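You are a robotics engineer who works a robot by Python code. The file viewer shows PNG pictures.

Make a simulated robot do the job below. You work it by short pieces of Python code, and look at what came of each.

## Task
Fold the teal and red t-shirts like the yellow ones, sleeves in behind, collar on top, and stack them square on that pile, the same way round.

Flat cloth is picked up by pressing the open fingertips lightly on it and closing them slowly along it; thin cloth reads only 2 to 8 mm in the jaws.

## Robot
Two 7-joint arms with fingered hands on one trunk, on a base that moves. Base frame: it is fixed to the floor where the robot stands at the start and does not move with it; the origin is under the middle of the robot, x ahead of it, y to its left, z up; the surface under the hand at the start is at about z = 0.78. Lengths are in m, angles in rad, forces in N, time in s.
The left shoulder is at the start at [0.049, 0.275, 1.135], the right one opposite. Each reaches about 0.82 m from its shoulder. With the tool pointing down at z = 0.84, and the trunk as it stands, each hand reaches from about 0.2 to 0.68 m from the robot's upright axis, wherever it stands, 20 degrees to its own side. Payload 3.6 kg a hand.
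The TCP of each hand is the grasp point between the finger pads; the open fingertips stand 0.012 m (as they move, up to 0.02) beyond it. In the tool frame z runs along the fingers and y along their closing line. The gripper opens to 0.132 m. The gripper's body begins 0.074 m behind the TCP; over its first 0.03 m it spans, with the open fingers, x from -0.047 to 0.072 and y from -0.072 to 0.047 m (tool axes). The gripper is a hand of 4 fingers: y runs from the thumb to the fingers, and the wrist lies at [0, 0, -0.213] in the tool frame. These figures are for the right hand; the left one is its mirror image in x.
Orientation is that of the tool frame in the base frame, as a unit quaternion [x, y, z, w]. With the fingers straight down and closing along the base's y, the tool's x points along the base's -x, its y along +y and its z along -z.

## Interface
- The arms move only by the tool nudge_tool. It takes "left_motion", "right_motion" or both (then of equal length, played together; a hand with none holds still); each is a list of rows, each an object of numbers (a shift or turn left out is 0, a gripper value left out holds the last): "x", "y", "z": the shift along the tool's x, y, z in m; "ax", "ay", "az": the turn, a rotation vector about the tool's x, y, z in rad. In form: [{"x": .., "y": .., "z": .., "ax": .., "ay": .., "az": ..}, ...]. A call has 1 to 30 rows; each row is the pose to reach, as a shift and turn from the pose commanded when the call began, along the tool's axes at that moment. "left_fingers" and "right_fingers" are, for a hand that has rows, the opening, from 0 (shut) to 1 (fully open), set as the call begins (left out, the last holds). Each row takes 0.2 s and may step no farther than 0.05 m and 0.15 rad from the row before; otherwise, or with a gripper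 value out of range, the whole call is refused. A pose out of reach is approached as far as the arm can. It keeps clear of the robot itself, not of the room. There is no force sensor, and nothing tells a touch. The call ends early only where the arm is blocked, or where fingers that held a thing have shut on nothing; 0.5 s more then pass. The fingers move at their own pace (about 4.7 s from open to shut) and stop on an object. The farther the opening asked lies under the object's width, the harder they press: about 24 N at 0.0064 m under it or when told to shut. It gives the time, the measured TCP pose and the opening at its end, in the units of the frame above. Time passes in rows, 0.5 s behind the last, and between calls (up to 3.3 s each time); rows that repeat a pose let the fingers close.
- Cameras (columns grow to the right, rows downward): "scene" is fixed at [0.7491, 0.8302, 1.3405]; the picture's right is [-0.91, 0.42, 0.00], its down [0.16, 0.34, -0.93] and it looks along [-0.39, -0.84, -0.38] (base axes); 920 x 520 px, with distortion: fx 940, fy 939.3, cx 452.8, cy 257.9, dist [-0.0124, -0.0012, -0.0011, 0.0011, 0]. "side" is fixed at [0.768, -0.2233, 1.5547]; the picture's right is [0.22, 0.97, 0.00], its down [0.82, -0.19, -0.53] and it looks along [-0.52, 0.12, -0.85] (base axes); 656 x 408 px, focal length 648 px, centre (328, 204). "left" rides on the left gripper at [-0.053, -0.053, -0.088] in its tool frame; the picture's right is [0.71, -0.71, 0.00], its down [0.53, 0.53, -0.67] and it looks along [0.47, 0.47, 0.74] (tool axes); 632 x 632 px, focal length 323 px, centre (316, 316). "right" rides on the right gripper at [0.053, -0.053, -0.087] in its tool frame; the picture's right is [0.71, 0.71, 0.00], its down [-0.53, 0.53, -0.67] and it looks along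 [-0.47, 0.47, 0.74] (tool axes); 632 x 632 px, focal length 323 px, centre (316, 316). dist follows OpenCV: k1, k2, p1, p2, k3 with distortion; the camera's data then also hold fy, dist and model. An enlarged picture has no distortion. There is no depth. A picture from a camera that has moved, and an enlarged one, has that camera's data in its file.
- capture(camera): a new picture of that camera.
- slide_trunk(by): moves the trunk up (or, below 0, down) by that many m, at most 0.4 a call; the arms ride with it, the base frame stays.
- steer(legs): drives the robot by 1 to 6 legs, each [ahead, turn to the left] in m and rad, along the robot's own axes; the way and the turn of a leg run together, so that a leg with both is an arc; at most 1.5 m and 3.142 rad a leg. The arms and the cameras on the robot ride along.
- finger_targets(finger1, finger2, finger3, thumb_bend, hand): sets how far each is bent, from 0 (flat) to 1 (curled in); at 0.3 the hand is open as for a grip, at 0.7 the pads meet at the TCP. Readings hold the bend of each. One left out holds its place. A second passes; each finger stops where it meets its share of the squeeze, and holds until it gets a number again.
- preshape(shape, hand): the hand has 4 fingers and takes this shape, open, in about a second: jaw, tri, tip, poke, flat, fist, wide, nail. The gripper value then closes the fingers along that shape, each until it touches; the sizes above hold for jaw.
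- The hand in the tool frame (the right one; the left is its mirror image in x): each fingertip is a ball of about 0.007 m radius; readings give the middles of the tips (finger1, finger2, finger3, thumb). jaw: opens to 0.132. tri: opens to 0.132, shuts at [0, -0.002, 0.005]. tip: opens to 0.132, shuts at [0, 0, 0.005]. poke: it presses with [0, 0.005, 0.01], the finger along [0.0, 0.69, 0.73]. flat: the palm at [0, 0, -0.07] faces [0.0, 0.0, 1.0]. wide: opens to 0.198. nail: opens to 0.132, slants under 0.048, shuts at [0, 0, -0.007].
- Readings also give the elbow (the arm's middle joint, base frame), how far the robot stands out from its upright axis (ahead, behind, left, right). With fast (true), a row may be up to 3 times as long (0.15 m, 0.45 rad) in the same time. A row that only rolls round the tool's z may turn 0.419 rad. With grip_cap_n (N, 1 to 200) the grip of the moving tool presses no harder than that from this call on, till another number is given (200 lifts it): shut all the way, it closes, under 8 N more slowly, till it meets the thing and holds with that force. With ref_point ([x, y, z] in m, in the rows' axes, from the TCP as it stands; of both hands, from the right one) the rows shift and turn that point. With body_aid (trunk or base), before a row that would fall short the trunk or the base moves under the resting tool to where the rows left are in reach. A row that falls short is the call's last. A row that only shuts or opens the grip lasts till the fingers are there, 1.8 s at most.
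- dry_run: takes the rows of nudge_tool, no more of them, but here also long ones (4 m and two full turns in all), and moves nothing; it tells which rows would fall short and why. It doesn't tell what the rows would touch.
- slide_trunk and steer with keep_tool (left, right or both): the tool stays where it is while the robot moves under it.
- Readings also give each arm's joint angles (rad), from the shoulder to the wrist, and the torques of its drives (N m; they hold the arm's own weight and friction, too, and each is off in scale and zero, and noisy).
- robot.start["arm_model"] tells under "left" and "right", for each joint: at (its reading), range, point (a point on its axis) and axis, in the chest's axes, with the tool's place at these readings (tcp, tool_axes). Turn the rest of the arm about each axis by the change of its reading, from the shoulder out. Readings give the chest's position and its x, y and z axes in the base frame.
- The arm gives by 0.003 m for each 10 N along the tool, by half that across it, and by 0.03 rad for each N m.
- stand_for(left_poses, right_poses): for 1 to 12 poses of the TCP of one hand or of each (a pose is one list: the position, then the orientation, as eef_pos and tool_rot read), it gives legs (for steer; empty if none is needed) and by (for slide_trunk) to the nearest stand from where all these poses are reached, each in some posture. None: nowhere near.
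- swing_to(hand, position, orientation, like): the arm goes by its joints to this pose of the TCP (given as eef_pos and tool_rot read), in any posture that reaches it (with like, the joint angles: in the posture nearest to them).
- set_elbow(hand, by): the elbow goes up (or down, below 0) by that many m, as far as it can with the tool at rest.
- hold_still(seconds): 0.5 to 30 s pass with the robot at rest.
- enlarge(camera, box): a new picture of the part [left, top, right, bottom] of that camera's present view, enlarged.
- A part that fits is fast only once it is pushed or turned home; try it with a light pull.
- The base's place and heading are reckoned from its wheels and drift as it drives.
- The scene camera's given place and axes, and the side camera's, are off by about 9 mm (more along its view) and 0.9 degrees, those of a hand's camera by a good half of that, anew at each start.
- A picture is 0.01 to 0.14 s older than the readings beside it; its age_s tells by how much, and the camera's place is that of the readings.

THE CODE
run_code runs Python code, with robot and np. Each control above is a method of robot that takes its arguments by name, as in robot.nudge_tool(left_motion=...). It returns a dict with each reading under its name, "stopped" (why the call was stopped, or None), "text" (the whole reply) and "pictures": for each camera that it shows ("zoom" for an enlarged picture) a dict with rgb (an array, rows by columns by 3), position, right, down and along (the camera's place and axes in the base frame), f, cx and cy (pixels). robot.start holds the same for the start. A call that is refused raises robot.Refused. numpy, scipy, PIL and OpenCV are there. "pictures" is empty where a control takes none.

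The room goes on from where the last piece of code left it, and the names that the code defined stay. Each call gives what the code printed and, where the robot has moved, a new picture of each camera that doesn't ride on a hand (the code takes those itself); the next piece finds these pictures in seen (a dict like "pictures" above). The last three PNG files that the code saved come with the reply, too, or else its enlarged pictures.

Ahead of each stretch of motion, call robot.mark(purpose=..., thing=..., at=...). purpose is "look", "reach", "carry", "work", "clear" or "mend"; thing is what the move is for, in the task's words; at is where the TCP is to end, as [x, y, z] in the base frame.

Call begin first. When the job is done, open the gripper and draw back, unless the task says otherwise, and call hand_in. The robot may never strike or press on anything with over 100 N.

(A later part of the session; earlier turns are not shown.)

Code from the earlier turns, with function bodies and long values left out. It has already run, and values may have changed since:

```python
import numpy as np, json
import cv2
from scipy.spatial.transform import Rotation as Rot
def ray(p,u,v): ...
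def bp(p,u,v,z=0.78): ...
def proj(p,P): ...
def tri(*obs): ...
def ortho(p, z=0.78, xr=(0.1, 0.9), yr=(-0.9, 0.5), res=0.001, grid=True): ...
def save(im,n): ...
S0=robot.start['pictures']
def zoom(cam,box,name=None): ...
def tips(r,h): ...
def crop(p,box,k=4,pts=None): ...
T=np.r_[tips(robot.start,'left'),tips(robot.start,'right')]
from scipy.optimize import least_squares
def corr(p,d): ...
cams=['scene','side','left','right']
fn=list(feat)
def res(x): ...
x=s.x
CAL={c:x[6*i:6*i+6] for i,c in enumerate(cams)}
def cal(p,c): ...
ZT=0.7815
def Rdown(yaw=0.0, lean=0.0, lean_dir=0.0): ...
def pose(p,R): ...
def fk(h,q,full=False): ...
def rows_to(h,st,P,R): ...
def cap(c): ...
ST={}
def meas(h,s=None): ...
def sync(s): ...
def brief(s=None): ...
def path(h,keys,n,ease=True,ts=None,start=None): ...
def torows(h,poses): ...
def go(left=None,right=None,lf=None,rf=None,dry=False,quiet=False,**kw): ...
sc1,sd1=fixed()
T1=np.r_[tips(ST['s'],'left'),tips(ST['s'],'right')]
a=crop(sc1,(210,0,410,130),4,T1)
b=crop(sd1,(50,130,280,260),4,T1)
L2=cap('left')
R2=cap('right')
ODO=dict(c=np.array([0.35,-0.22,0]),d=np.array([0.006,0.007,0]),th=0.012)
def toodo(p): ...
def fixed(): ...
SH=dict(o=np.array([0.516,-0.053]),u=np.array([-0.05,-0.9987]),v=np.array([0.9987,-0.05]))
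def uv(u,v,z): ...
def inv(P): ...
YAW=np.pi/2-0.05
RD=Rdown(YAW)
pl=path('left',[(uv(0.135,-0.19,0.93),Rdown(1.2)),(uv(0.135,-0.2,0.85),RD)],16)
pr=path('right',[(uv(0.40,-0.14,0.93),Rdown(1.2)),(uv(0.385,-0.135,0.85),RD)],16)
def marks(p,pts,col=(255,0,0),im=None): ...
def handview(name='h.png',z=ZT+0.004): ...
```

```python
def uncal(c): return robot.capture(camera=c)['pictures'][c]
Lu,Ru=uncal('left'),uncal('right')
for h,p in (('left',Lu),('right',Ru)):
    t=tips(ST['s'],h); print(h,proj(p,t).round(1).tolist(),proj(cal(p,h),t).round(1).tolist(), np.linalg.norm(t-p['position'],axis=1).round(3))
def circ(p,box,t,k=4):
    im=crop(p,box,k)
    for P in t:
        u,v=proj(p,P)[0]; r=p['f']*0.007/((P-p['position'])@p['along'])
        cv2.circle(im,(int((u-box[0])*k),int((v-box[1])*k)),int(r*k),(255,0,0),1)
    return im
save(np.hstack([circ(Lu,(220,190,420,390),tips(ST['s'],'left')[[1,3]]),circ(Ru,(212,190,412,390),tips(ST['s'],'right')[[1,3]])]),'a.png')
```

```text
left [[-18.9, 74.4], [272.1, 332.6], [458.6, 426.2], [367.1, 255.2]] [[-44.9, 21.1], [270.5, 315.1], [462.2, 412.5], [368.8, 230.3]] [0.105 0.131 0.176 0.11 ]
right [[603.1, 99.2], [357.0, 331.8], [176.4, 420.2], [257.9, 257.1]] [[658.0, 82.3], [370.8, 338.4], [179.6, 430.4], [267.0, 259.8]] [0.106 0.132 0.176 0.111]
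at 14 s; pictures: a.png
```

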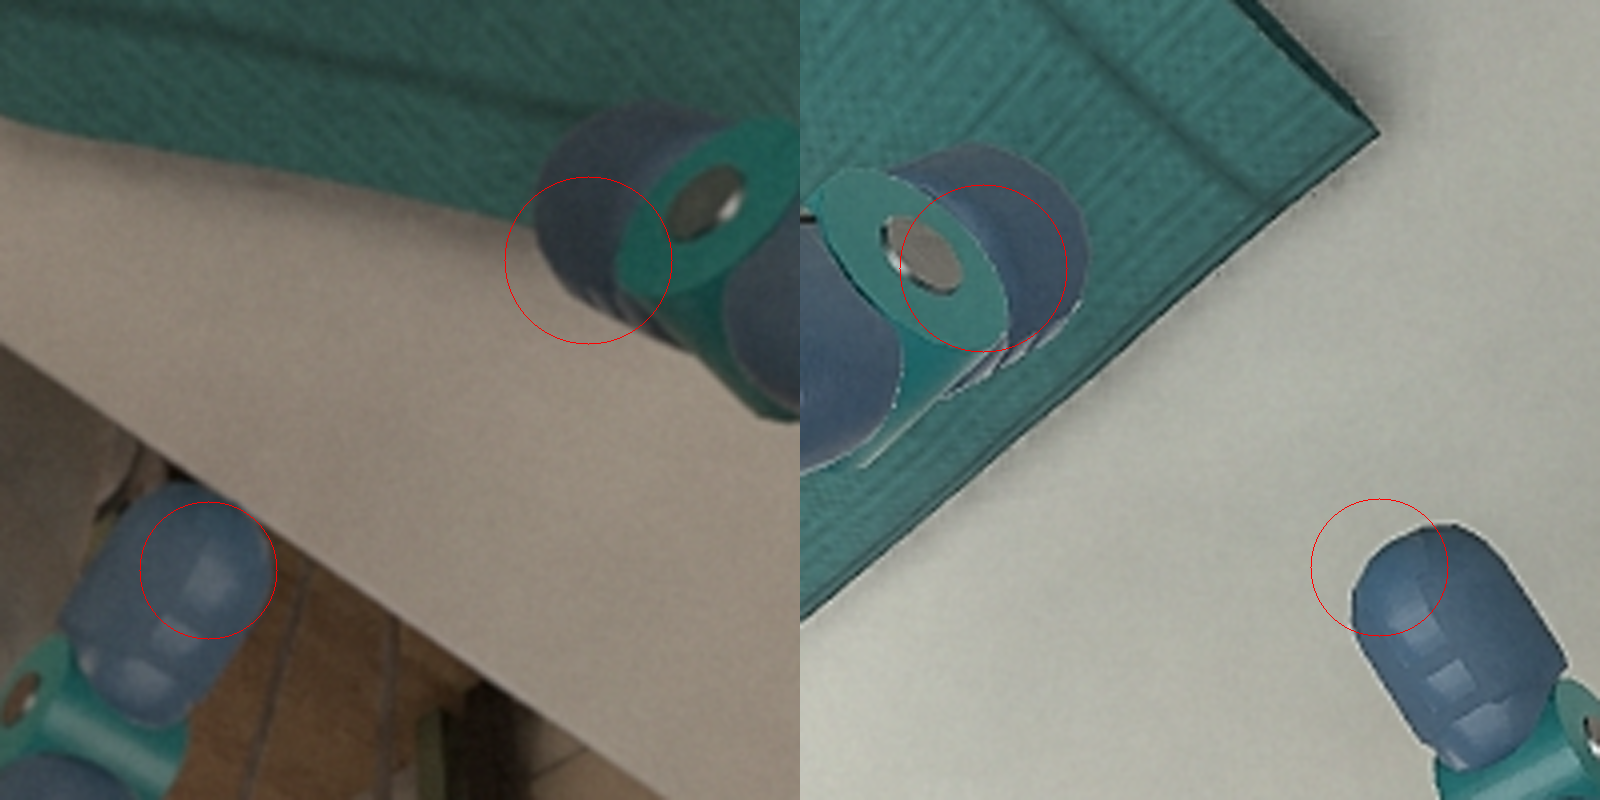

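```python
def unc(p,d):  # undo corr
    q=dict(p); B2=np.array([p['right'],p['down'],p['along']]).T; B=B2@Rot.from_rotvec(d[3:]).as_matrix().T
    q['position']=np.array(p['position'])-B@d[:3]; q['right'],q['down'],q['along']=B.T; return q
L2u,R2u=unc(L2,CAL['left']),unc(R2,CAL['right'])
def o2px(p,x,y,z): return tuple(proj(p,[x,y,z])[0])
zz=ZT+.005
Th={'left':tips(ST['s'],'left'),'right':tips(ST['s'],'right')}
own=[('left',S0['left'],T[0],(80,100),8),('left',S0['left'],T[1],(198,385),3),('left',S0['left'],T[2],(434,386),3),('left',S0['left'],T[3],(558,102),8),
('right',S0['right'],T[4],(560,120),8),('right',S0['right'],T[5],(436,394),3),('right',S0['right'],T[6],(204,394),3),('right',S0['right'],T[7],(88,120),8),
('left',Lu,Th['left'][1],(269,330),3),('left',Lu,Th['left'][3],(375,240),4),('right',Ru,Th['right'][1],(369,340),3),('right',Ru,Th['right'][3],(262,248),4)]
for c,p,P,q,s_ in own: print(c,proj(p,P)[0].round(0),q)
later=[('right',R2u,0,'hemN',o2px(R2,0.3455,-0.444,zz)),('right',R2u,0,'pitN',o2px(R2,0.356,-0.214,zz)),('right',R2u,0,'slN',o2px(R2,0.318,-0.2235,zz)),('right',R2u,0,'stF',o2px(R2,0.752,-0.167,zz)),('right',R2u,0,'nkN',o2px(R2,0.469,-0.047,zz)),
('left',L2u,1,'pitN',o2px(L2,0.354,-0.213,zz)),('left',L2u,1,'slN',o2px(L2,0.317,-0.225,zz)),('left',L2u,1,'stN',o2px(L2,0.269,-0.139,zz)),('left',L2u,1,'nkN',o2px(L2,0.466,-0.051,zz)),('left',L2u,1,'tc',o2px(L2,0.262,0.226,zz)),
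('left',Lu,2,'stN',(205,214)),('left',Lu,2,'pitN',(450,183)),('right',Ru,3,'hemN',(356,222))]
nf=len(fn)
def res2(x):
    r=list(res(x[:31+2*nf])); od=x[31+2*nf:34+2*nf]; off=x[34+2*nf:].reshape(4,3); r+=list(off.ravel()/0.002)
    D={c:x[6*i:6*i+6] for i,c in enumerate(cams)}
    for c,p,P,q,s_ in own: r+=list((proj(corr(p,D[c]),P)[0]-q)/s_)
    Rz=Rot.from_euler('z',od[2]).as_matrix()
    for c,p,k,f,q in later:
        j=fn.index(f); P=np.r_[x[31+2*j:33+2*j],x[24]+(0 if f=='tc' else 0.005)]
        P=Rz@(P-ODO['c'])+ODO['c']+np.r_[od[:2],0]+off[k]
        r+=list((proj(corr(p,D[c]),P)[0]-q)/(1.5 if k<2 else 3))
    return np.array(r)
s2=least_squares(res2,np.r_[x,0.006,0.007,0.012,np.zeros(12)]); y=s2.x
print(s2.cost,np.abs(s2.fun).max())
for i,c in enumerate(cams): CAL[c]=y[6*i:6*i+6]; print(c,CAL[c].round(4))
od=y[31+2*nf:34+2*nf]; print('zt',y[24],'odo',od.round(4),y[34+2*nf:].reshape(4,3).round(4))
ODO['d']=np.r_[od[:2],0]; ODO['th']=od[2]
Lh,Rh=cal(Lu,'left'),cal(Ru,'right')
print('st',inv(bp(Lh,205,214,y[24]+.005)),'pit',inv(bp(Lh,450,183,y[24]+.005)),'cuff',inv(bp(Lh,340,243,y[24]+.005)),'hem',inv(bp(Rh,356,222,y[24]+.005)))
```

```text
left [117. 149.] (80, 100)
left [205. 385.] (198, 385)
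left [423. 385.] (434, 386)
left [511. 148.] (558, 102)
right [506. 153.] (560, 120)
right [422. 385.] (436, 394)
right [210. 383.] (204, 394)
right [122. 150.] (88, 120)
left [272. 333.] (269, 330)
left [367. 255.] (375, 240)
right [357. 332.] (369, 340)
right [258. 257.] (262, 248)
54.69600311554733 3.672355389245977
scene [ 0.004  -0.0139  0.0014 -0.0036  0.0143 -0.0044]
side [ 0.0023 -0.0057  0.0084 -0.0105  0.01   -0.0007]
left [-0.0013  0.0021  0.0125 -0.0043  0.0046  0.0042]
right [-0.0018 -0.0007  0.0141  0.0032 -0.0055 -0.0011]
zt 0.7794752007366921 odo [0.0058 0.0043 0.0119] [[ 0.0002  0.0004  0.0006]
 [-0.0009 -0.0005  0.    ]
 [-0.0003 -0.0003  0.0012]
 [ 0.0011  0.0004 -0.0004]]
st [ 0.0987 -0.24  ] pit [ 0.1684 -0.1502] cuff [ 0.1558 -0.2051] hem [ 0.3968 -0.1484]
at 14 s; pictures: none, as the robot has not moved
```

```python
ZT=0.7805
robot.mark(purpose="reach",thing="teal t-shirt, near sleeve and hem corner",at=list(uv(0.132,-0.195,0.792)))
go(path('left',[(uv(0.132,-0.195,0.81),RD),(uv(0.132,-0.195,0.792),RD)],6,ts=[0.55,1]),path('right',[(uv(0.38,-0.128,0.81),RD),(uv(0.38,-0.128,0.793),RD)],6,ts=[0.55,1]))
print(ST['s']['left_fingertips'],ST['s']['right_fingertips'])
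Lh,Rh=handview()
```

```text
t 15.5 stopped None base [0.0071, -0.2112, -0.181] chest [0.0157, -0.2114, 1.1125]
left [ 0.3151 -0.175   0.7962] err [0.4 0.1 4.2] [ 0.001 -0.004 -0.001] w 0.0372 bend [0.06, 0.59, 0.06, 0.59] 
   q [1.494, 0.623, -1.674, 2.171, -1.838, 1.236, 2.019] tq [10.55, 1.35, 3.8, 1.1, 0.01, -0.2, 0.07] elbow [0.4169, 0.075, 1.113] 
   tips [[0.3202, -0.0804, 0.8039], [0.2904, -0.1736, 0.7916], [0.3105, -0.2707, 0.8043], [0.3385, -0.1764, 0.7916]]
right [ 0.3701 -0.4265  0.7959] err [ 0.9 -0.4  2.9] [-0.003 -0.008  0.002] w 0.0387 bend [0.11, 0.59, 0.09, 0.58] 
   q [1.297, 0.803, -1.445, 1.943, -1.803, 1.347, 1.293] tq [7.8, 2.67, 3.06, 1.84, 0.27, -0.37, -0.05] elbow [0.2511, -0.6812, 1.0811] 
   tips [[0.3654, -0.5163, 0.7997], [0.3456, -0.4256, 0.7907], [0.3747, -0.3339, 0.8023], [0.3952, -0.4279, 0.7919]]
[[-0.0947, -0.0003, -0.0076], [-0.0001, 0.0248, 0.0045], [0.0958, -0.0003, -0.0082], [0.0002, -0.0234, 0.0047]] [[0.0899, 0.0003, -0.0036], [0.0003, 0.0246, 0.005], [-0.0927, -0.0002, -0.0066], [0.0002, -0.0251, 0.0042]]
at 16 s; pictures: scene, side, h.png
```

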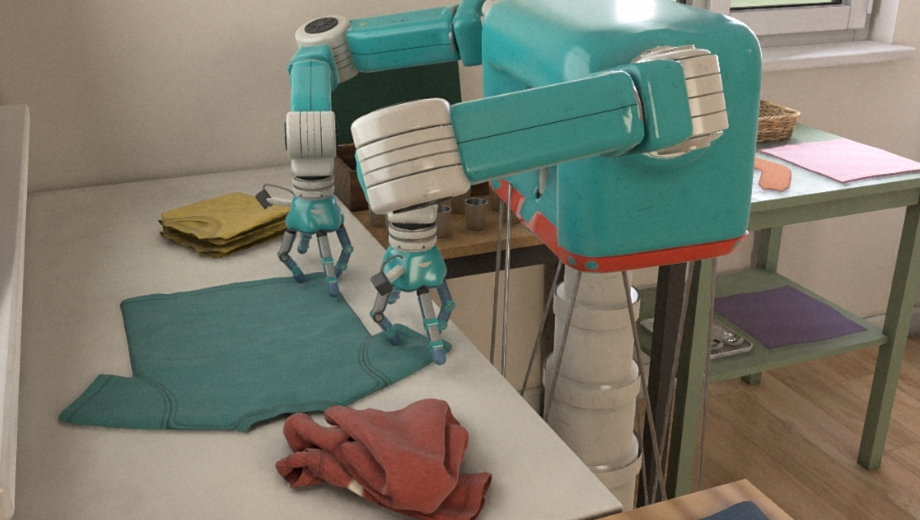

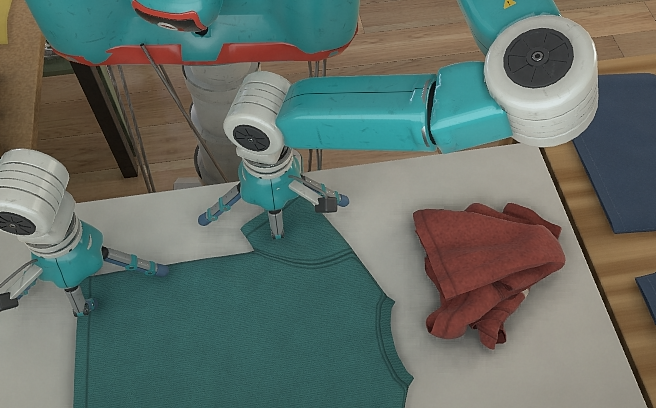

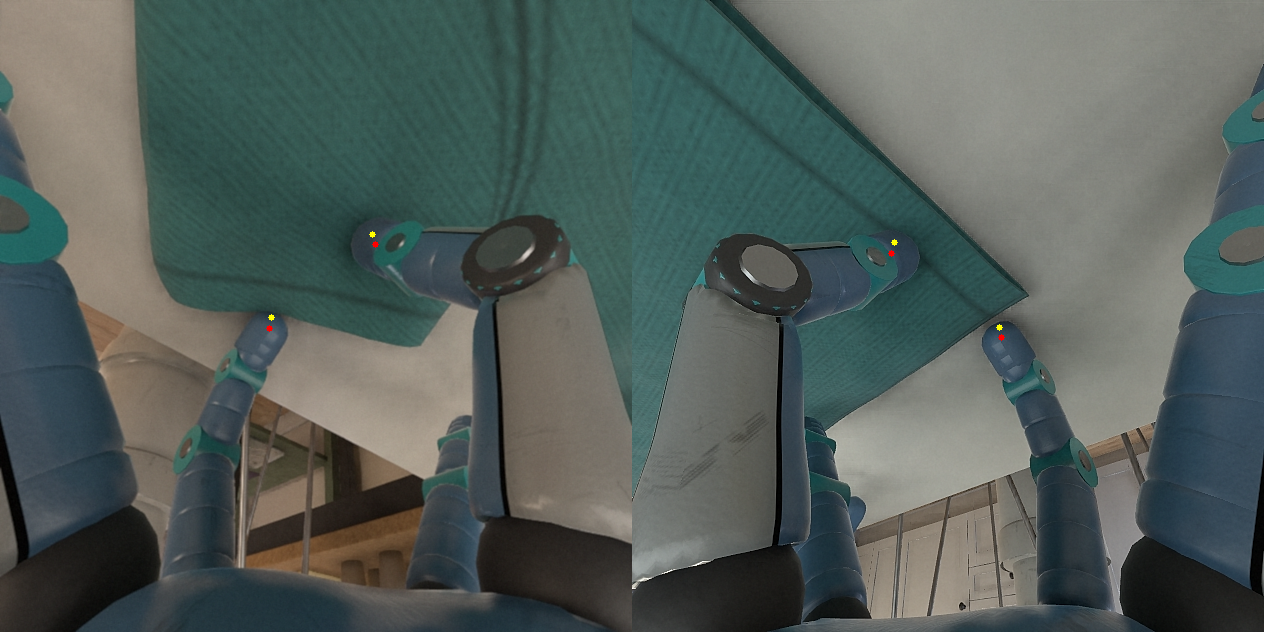

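```python
def hold(p,n): return p+[p[-1]]*n
go(hold(path('left',[(uv(0.132,-0.185,0.793),RD)],6,ease=False),3),hold(path('right',[(uv(0.38,-0.118,0.7935),RD)],6,ease=False),3),lf=0,rf=0)
Lh,Rh=handview()
```

```text
t 17.8 stopped None base [0.0071, -0.2112, -0.181] chest [0.015, -0.2111, 1.1123]
left [ 0.3234 -0.1755  0.7976] err [-1.2  0.1  4.6] [ 0.     0.    -0.004] w 0.0 bend [0.11, 0.69, 0.11, 0.7] 
   q [1.496, 0.637, -1.667, 2.147, -1.815, 1.229, 1.974] tq [10.43, 2.02, 3.56, -0.11, -0.24, -0.04, 0.04] elbow [0.4168, 0.0782, 1.1151] 
   tips [[0.3285, -0.085, 0.8025], [0.317, -0.175, 0.7913], [0.3191, -0.2669, 0.8027], [0.331, -0.1757, 0.7916]]
right [ 0.3774 -0.4263  0.7985] err [-1.8  0.3  5. ] [0.    0.003 0.002] w 0.0 bend [0.09, 0.69, 0.11, 0.68] 
   q [1.304, 0.794, -1.436, 1.906, -1.777, 1.351, 1.258] tq [7.26, 2.96, 2.67, -1.54, -0.76, -0.5, -0.06] elbow [0.2529, -0.6782, 1.082] 
   tips [[0.3728, -0.5185, 0.8042], [0.3737, -0.4257, 0.7908], [0.3811, -0.3349, 0.8036], [0.3854, -0.4271, 0.7955]]
at 18 s; pictures: scene, side, h.png
```

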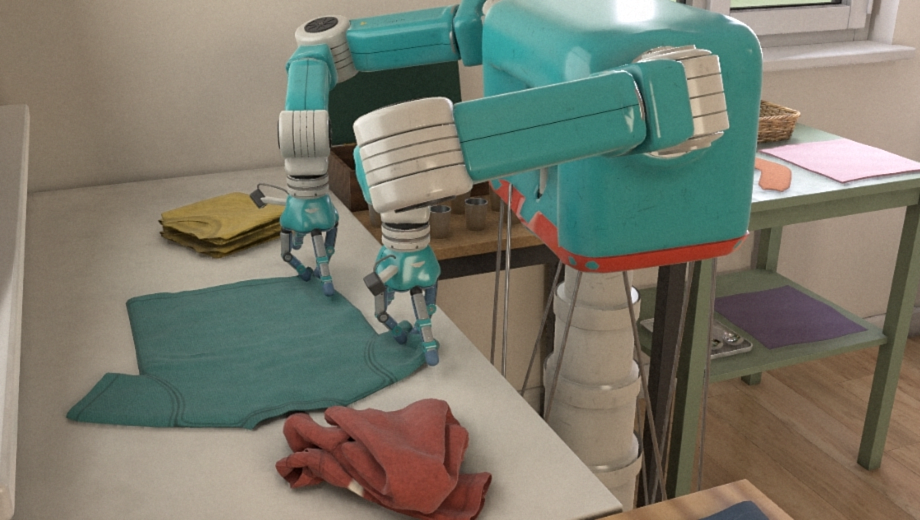

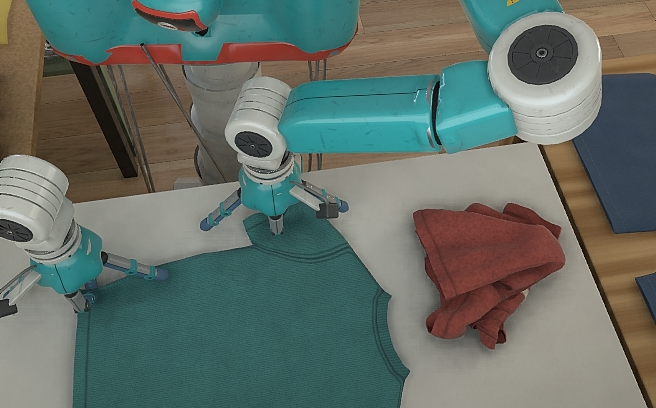

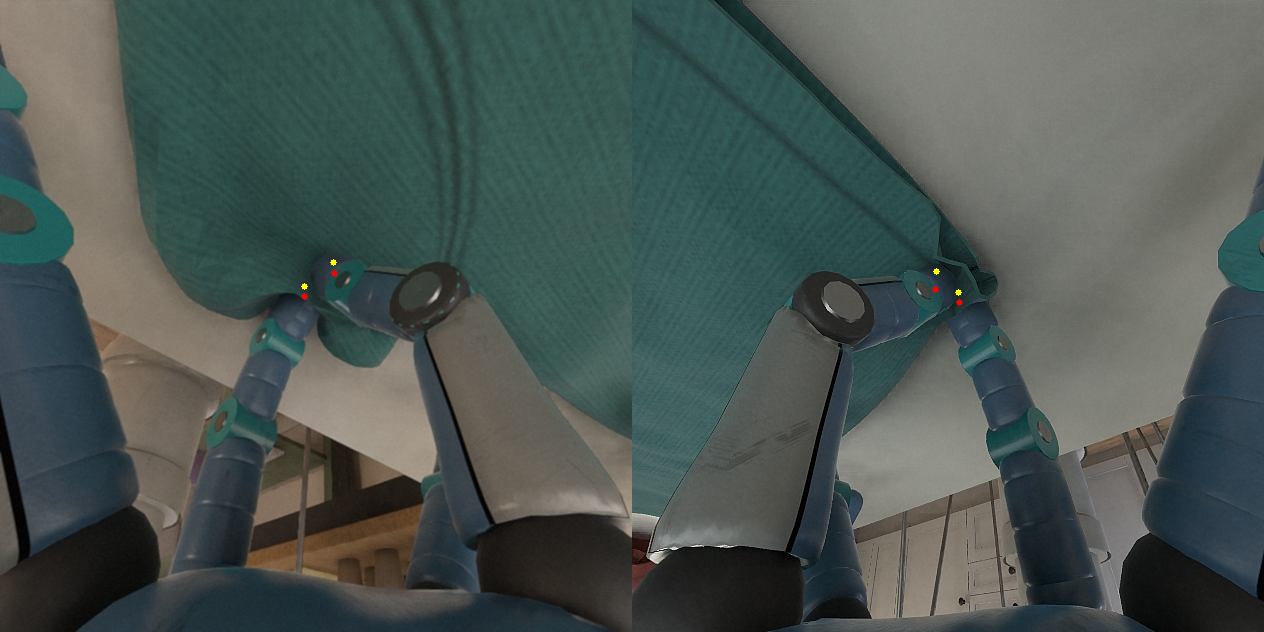

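```python
def top(name='t.png',xr=(0.2,0.8),yr=(-0.6,0.1),z=None,res=0.001,cams=(0,1)):
    f=fixed(); ims=[ortho(f[i],z=z or ZT+0.005,xr=xr,yr=yr,res=res) for i in cams]
    save(np.hstack(ims),name)
robot.mark(purpose="work",thing="teal t-shirt, fold the near side in",at=list(uv(0.132,0.01,0.81)))
go(path('left',[(uv(0.132,-0.18,0.82),RD),(uv(0.132,-0.155,0.855),RD)],5),path('right',[(uv(0.38,-0.122,0.812),RD),(uv(0.38,-0.118,0.83),RD)],5))
Lh,Rh=handview(); top()
```

```text
t 20.0 stopped None base [0.0071, -0.2112, -0.181] chest [0.0169, -0.2116, 1.1084]
left [ 0.3542 -0.1767  0.857 ] err [-0.4  0.4  2. ] [ 0.     0.003 -0.002] w 0.0 bend [0.27, 0.69, 0.27, 0.7] 
   q [1.618, 0.728, -1.576, 2.128, -1.613, 1.269, 1.848] tq [12.8, 2.8, 5.47, -0.1, -0.04, 0.13, 0.09] elbow [0.4151, 0.092, 1.1589] 
   tips [[0.3587, -0.1027, 0.8528], [0.3474, -0.1765, 0.8502], [0.3499, -0.2523, 0.8528], [0.3618, -0.1769, 0.851]]
right [ 0.3785 -0.427   0.8309] err [-0.7 -0.4  0.9] [0.    0.    0.002] w 0.0 bend [0.25, 0.69, 0.28, 0.68] 
   q [1.374, 0.833, -1.407, 1.95, -1.7, 1.388, 1.267] tq [10.02, 3.61, 5.37, 0.85, 0.03, 0.0, -0.08] elbow [0.254, -0.6819, 1.1021] 
   tips [[0.3749, -0.5048, 0.8275], [0.3748, -0.4264, 0.8232], [0.3827, -0.352, 0.8271], [0.3865, -0.4278, 0.8279]]
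at 20 s; pictures: scene, side, h.png, t.png
```

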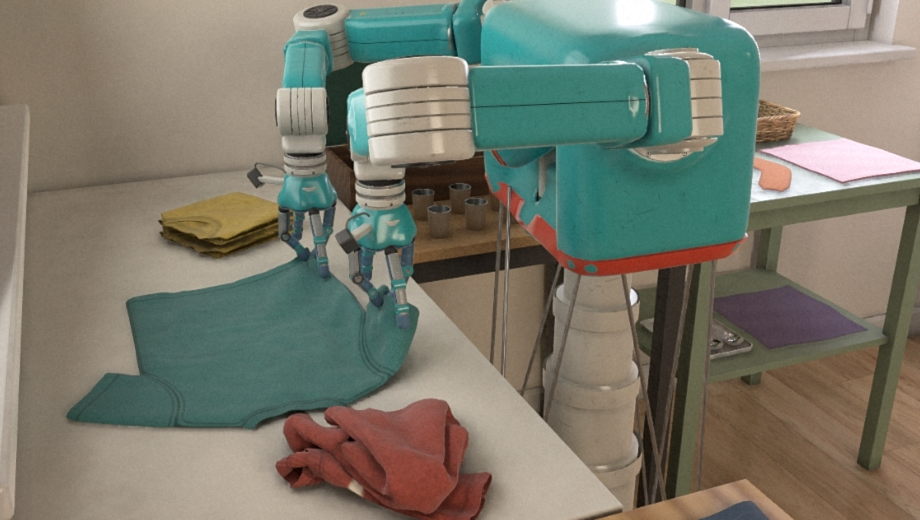

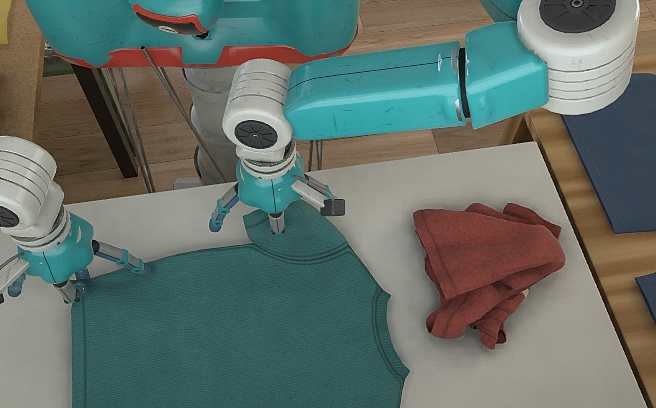

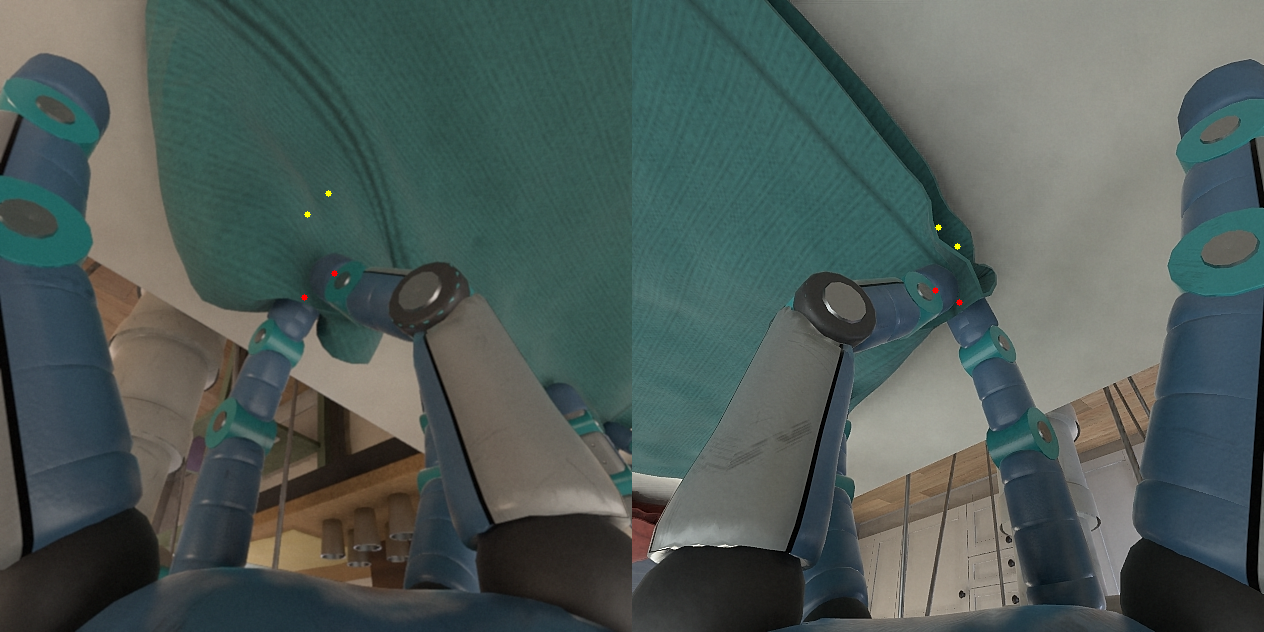

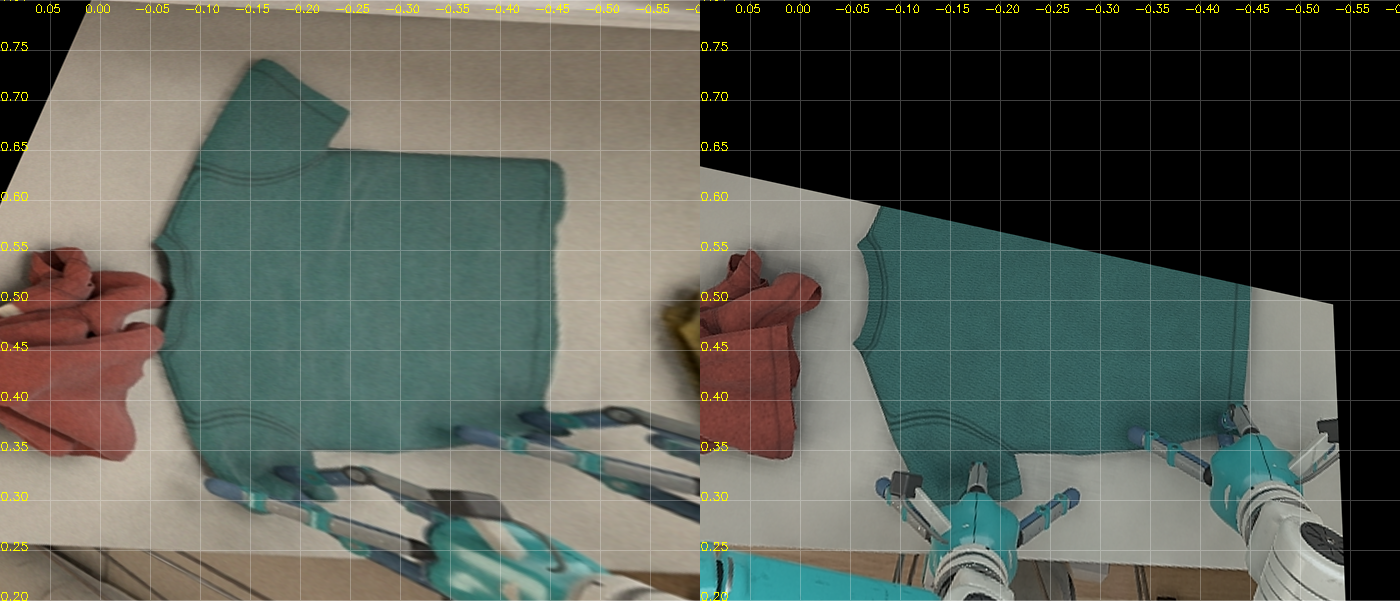

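```python
SH.update(o=np.array([0.507,-0.054]))
go(path('left',[(uv(0.131,-0.075,0.887),RD),(uv(0.131,-0.005,0.855),RD),(uv(0.131,0.025,0.814),RD)],13,ts=[0.35,0.72,1]),
   path('right',[(uv(0.379,-0.08,0.838),RD),(uv(0.379,-0.053,0.827),RD),(uv(0.379,-0.04,0.812),RD)],13,ts=[0.35,0.72,1]))
Lh,Rh=handview(); top()
```

```text
t 23.1 stopped None base [0.0071, -0.2112, -0.181] chest [0.017, -0.2116, 1.1084]
left [ 0.5252 -0.1859  0.8155] err [-0.2  0.2  1.5] [-0.    -0.003 -0.002] w 0.0 bend [0.27, 0.69, 0.27, 0.7] 
   q [1.513, 0.618, -1.566, 1.435, -1.534, 1.26, 1.236] tq [15.32, 3.42, 5.67, -0.86, -0.15, 0.09, 0.02] elbow [0.4178, 0.07, 1.117] 
   tips [[0.5297, -0.1119, 0.8113], [0.5184, -0.1857, 0.8087], [0.521, -0.2615, 0.8113], [0.5328, -0.1861, 0.8095]]
right [ 0.4471 -0.4309  0.8125] err [-1.  -0.4  0.5] [0.004 0.001 0.003] w 0.0 bend [0.28, 0.69, 0.28, 0.68] 
   q [1.37, 0.716, -1.405, 1.623, -1.676, 1.367, 1.052] tq [10.83, 3.75, 5.2, 0.75, -0.06, 0.04, -0.01] elbow [0.272, -0.6539, 1.0879] 
   tips [[0.4436, -0.5055, 0.8076], [0.4434, -0.4303, 0.8048], [0.4512, -0.3559, 0.809], [0.4551, -0.4317, 0.8095]]
at 23 s; pictures: scene, side, h.png, t.png
```

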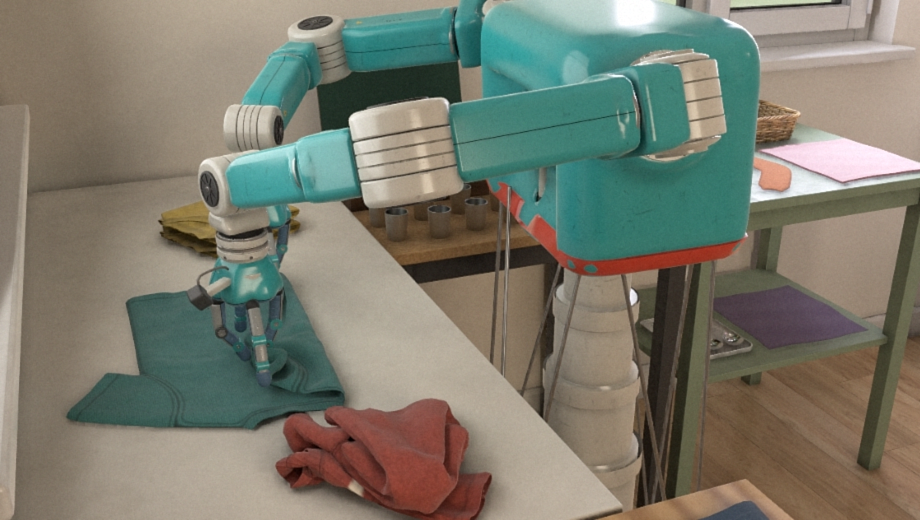

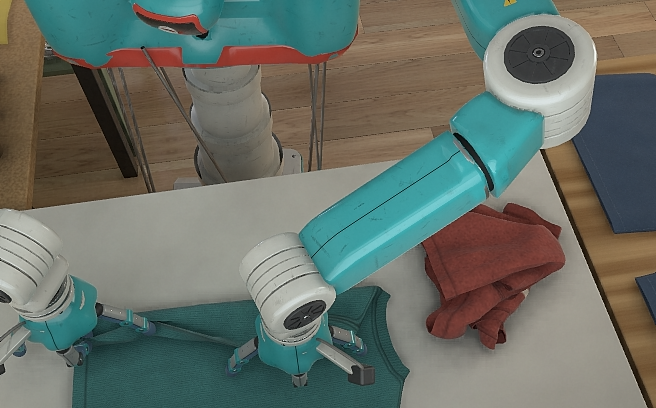

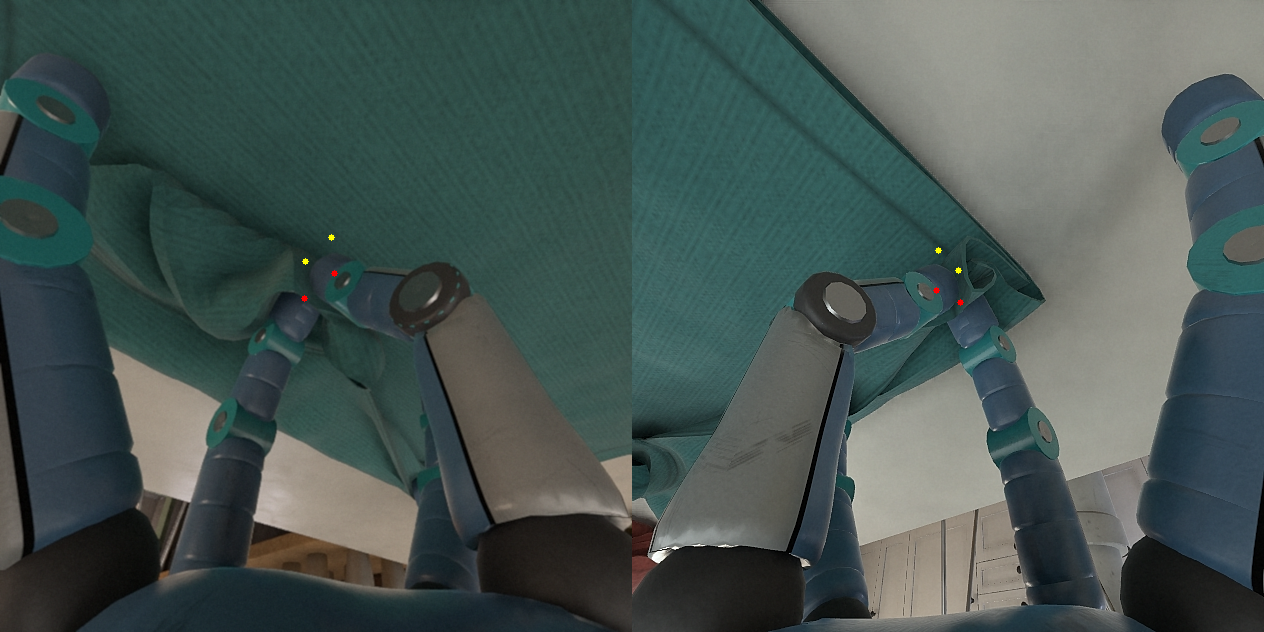

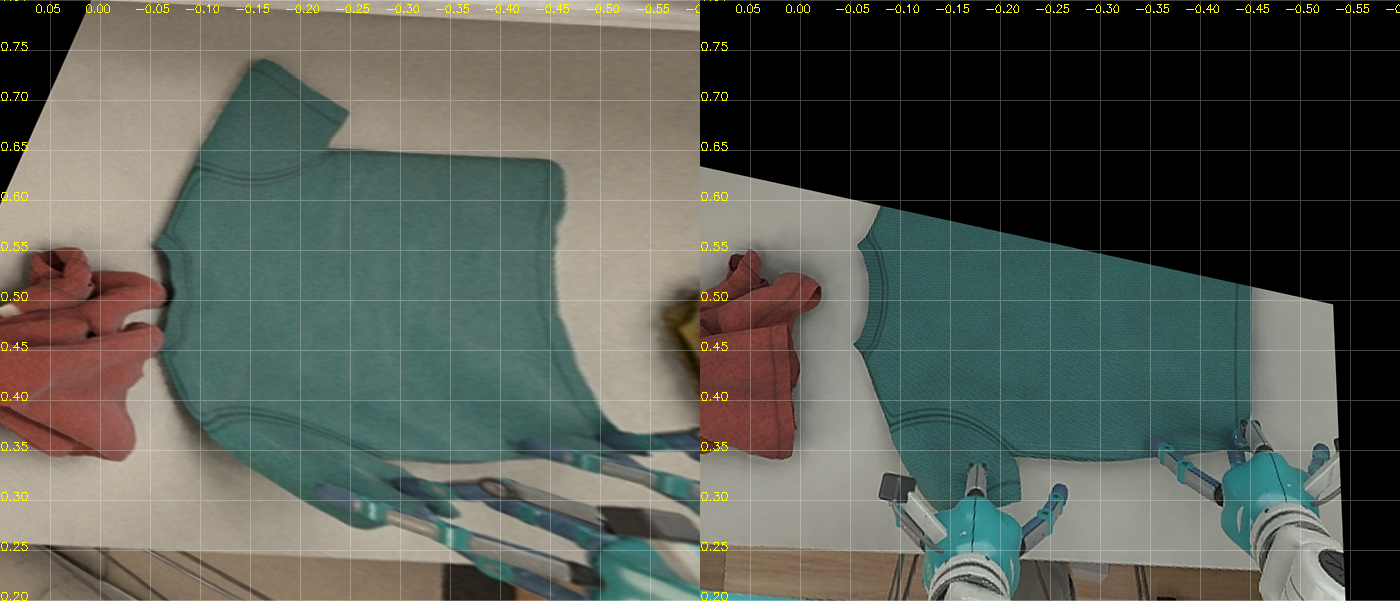

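```python
def fixed(): return toodo(cap('scene')),toodo(cap('side'))
def outline(im,xr,yr,res,pts,col=(255,0,255)):
    q=np.array([[(yr[1]-P[1])/res,(xr[1]-P[0])/res] for P in pts]).round().astype(np.int32)
    cv2.polylines(im,[q],True,col,1); return im
def top(name='t.png',xr=(0.2,0.8),yr=(-0.6,0.1),z=None,res=0.001,cams=None,box=None):
    cams=cams or fixed(); ims=[ortho(c,z=z or ZT+0.006,xr=xr,yr=yr,res=res) for c in cams]
    if box is not None: ims=[outline(i,xr,yr,res,box) for i in ims]
    save(np.hstack(ims),name)
def strip(l=0.4): return [uv(0,-.084,0),uv(0,.084,0),uv(l,.084,0),uv(l,-.084,0)]
top(box=strip()); zoom('scene',[150,260,400,440],'z.png');
```

```text
at 23 s; pictures: t.png, z.png
```

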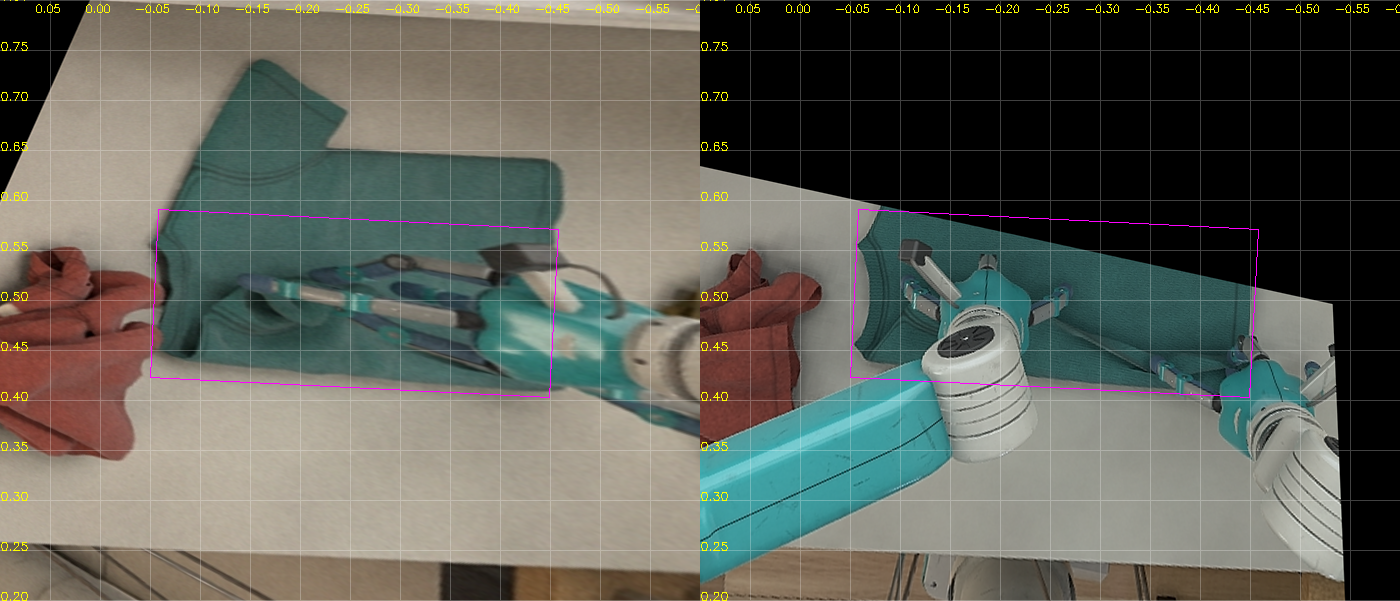

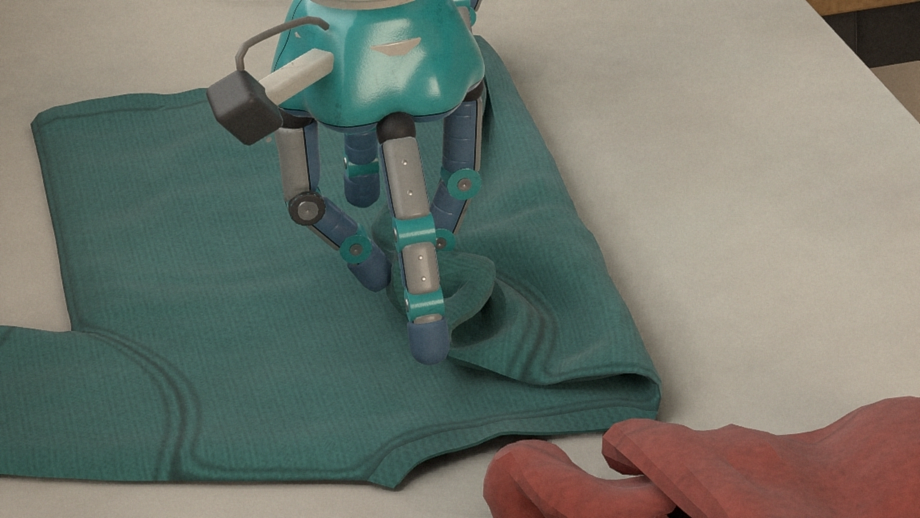

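```python
go(path('left',[(uv(0.131,-0.005,0.845),RD),(uv(0.131,-0.018,0.84),RD),(uv(0.131,0.002,0.815),RD)],8),
   path('right',[(uv(0.379,-0.045,0.812),RD)],8),quiet=True)
top(box=strip()); zoom('scene',[150,260,400,440],'z.png');
```

```text
at 25 s; pictures: scene, side, t.png, z.png
```

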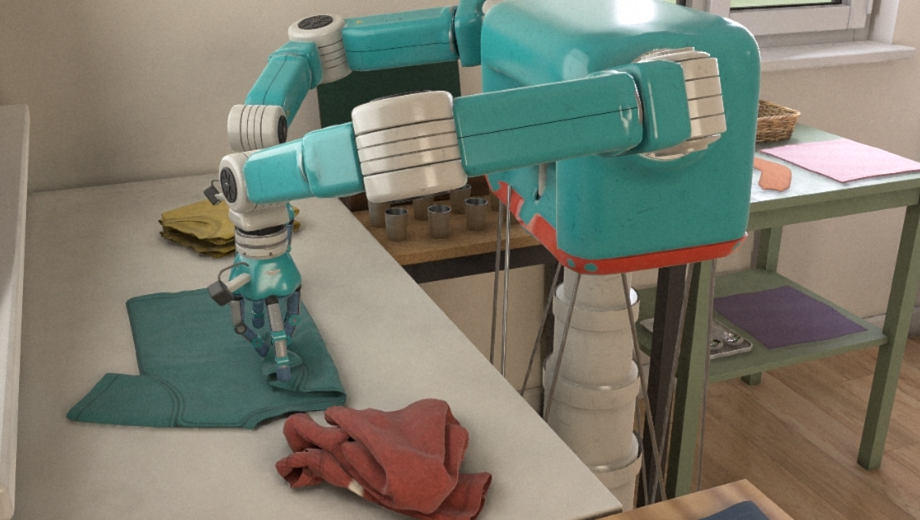

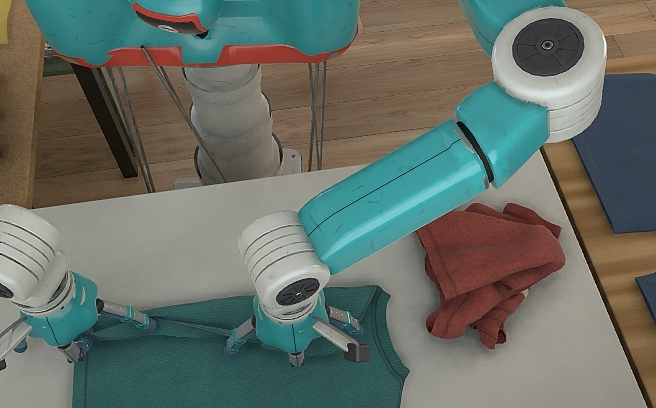

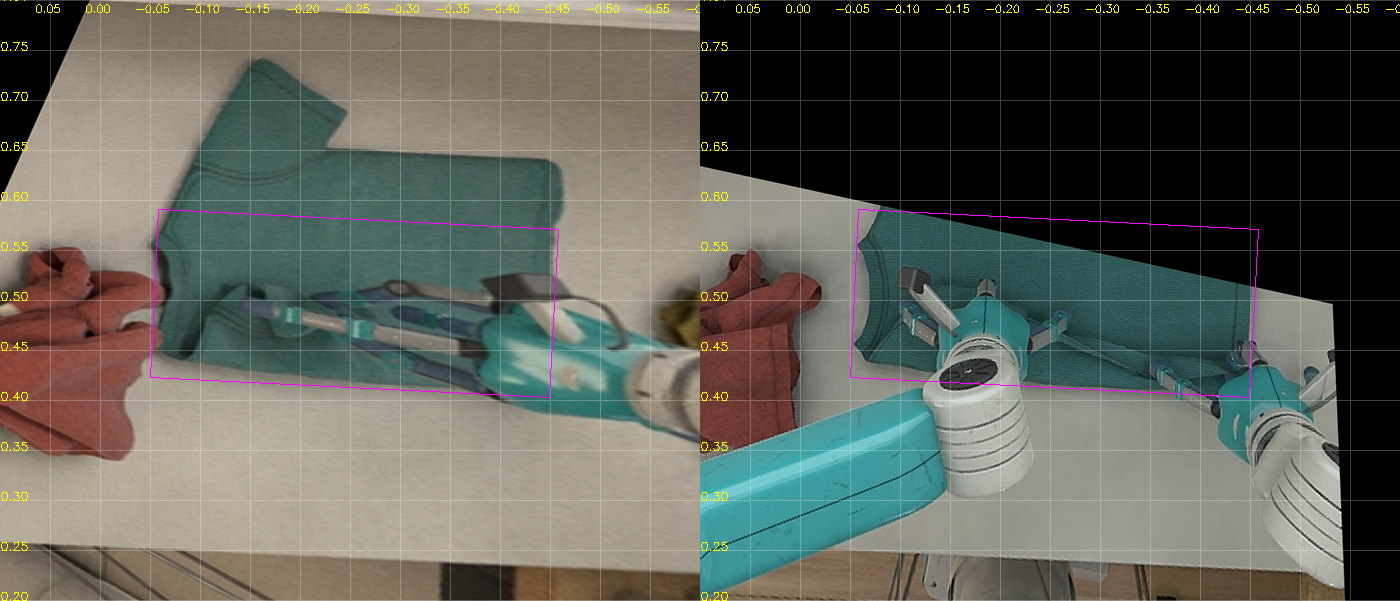

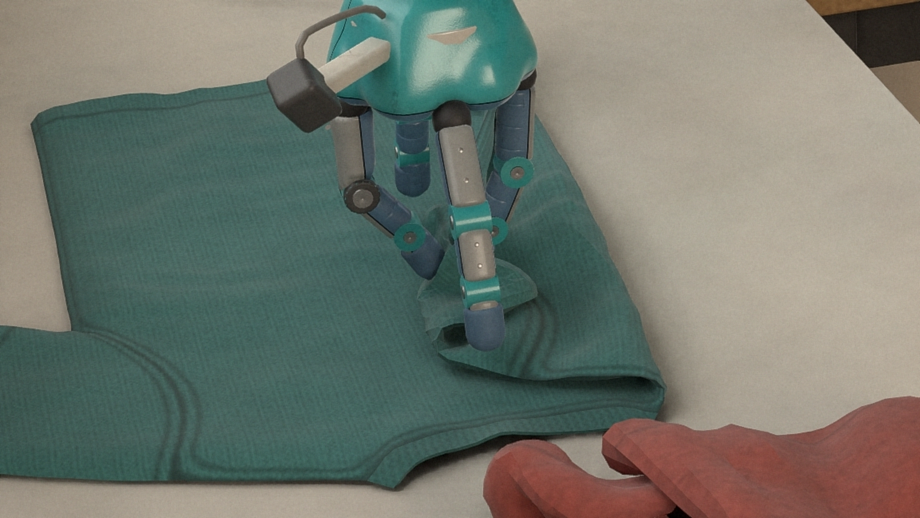

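```python
robot.mark(purpose="mend",thing="teal t-shirt, lay the near sleeve fold straight",at=list(uv(0.131,0.0,0.815)))
VH=-0.05  # heading of v
def RT(t,yaw=None): # t>0: hand body leans toward +v
    return Rdown(YAW if yaw is None else yaw,t,VH+np.pi)
pl=path('left',[(uv(0.131,-0.06,0.85),RD),(uv(0.128,-0.135,0.845),RD),(uv(0.125,-0.075,0.858),RT(0.2)),(uv(0.125,-0.02,0.84),RT(0.45)),(uv(0.125,0.003,0.818),RT(0.6))],20)
go(pl,dry=True)
```

```text
every row is in reach
left fingertips at the last pose, as now bent (base frame): [[0.505, -0.104, 0.816], [0.494, -0.178, 0.818], [0.497, -0.255, 0.816], [0.506, -0.179, 0.811]]
at 25 s; pictures: scene, side
```

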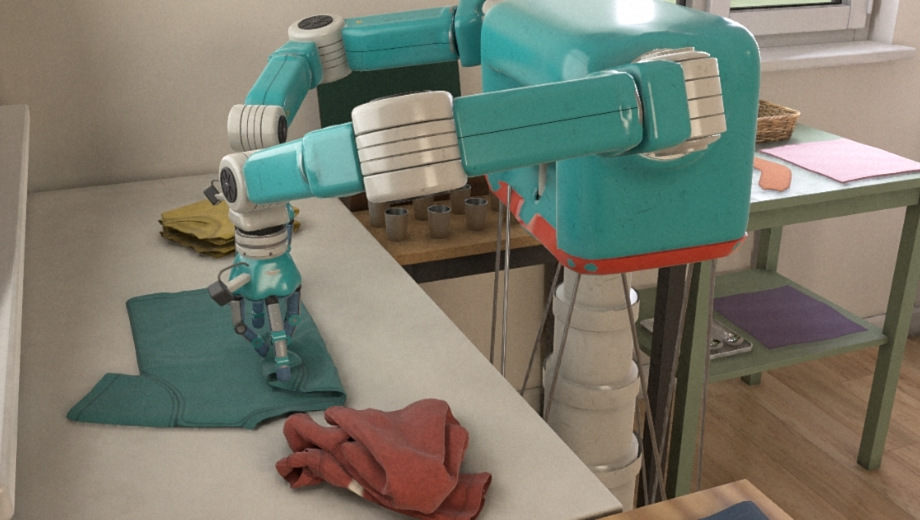

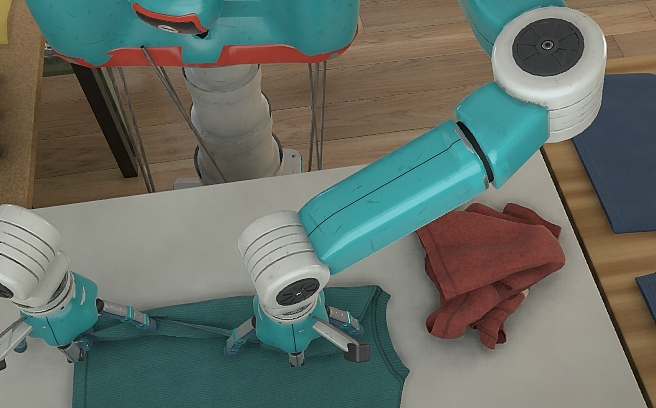

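```python
go(pl,quiet=True)
top(box=strip()); zoom('scene',[150,260,400,440],'z.png'); Lh,Rh=handview()
```

```text
at 30 s; pictures: scene, side, t.png, z.png, h.png
```

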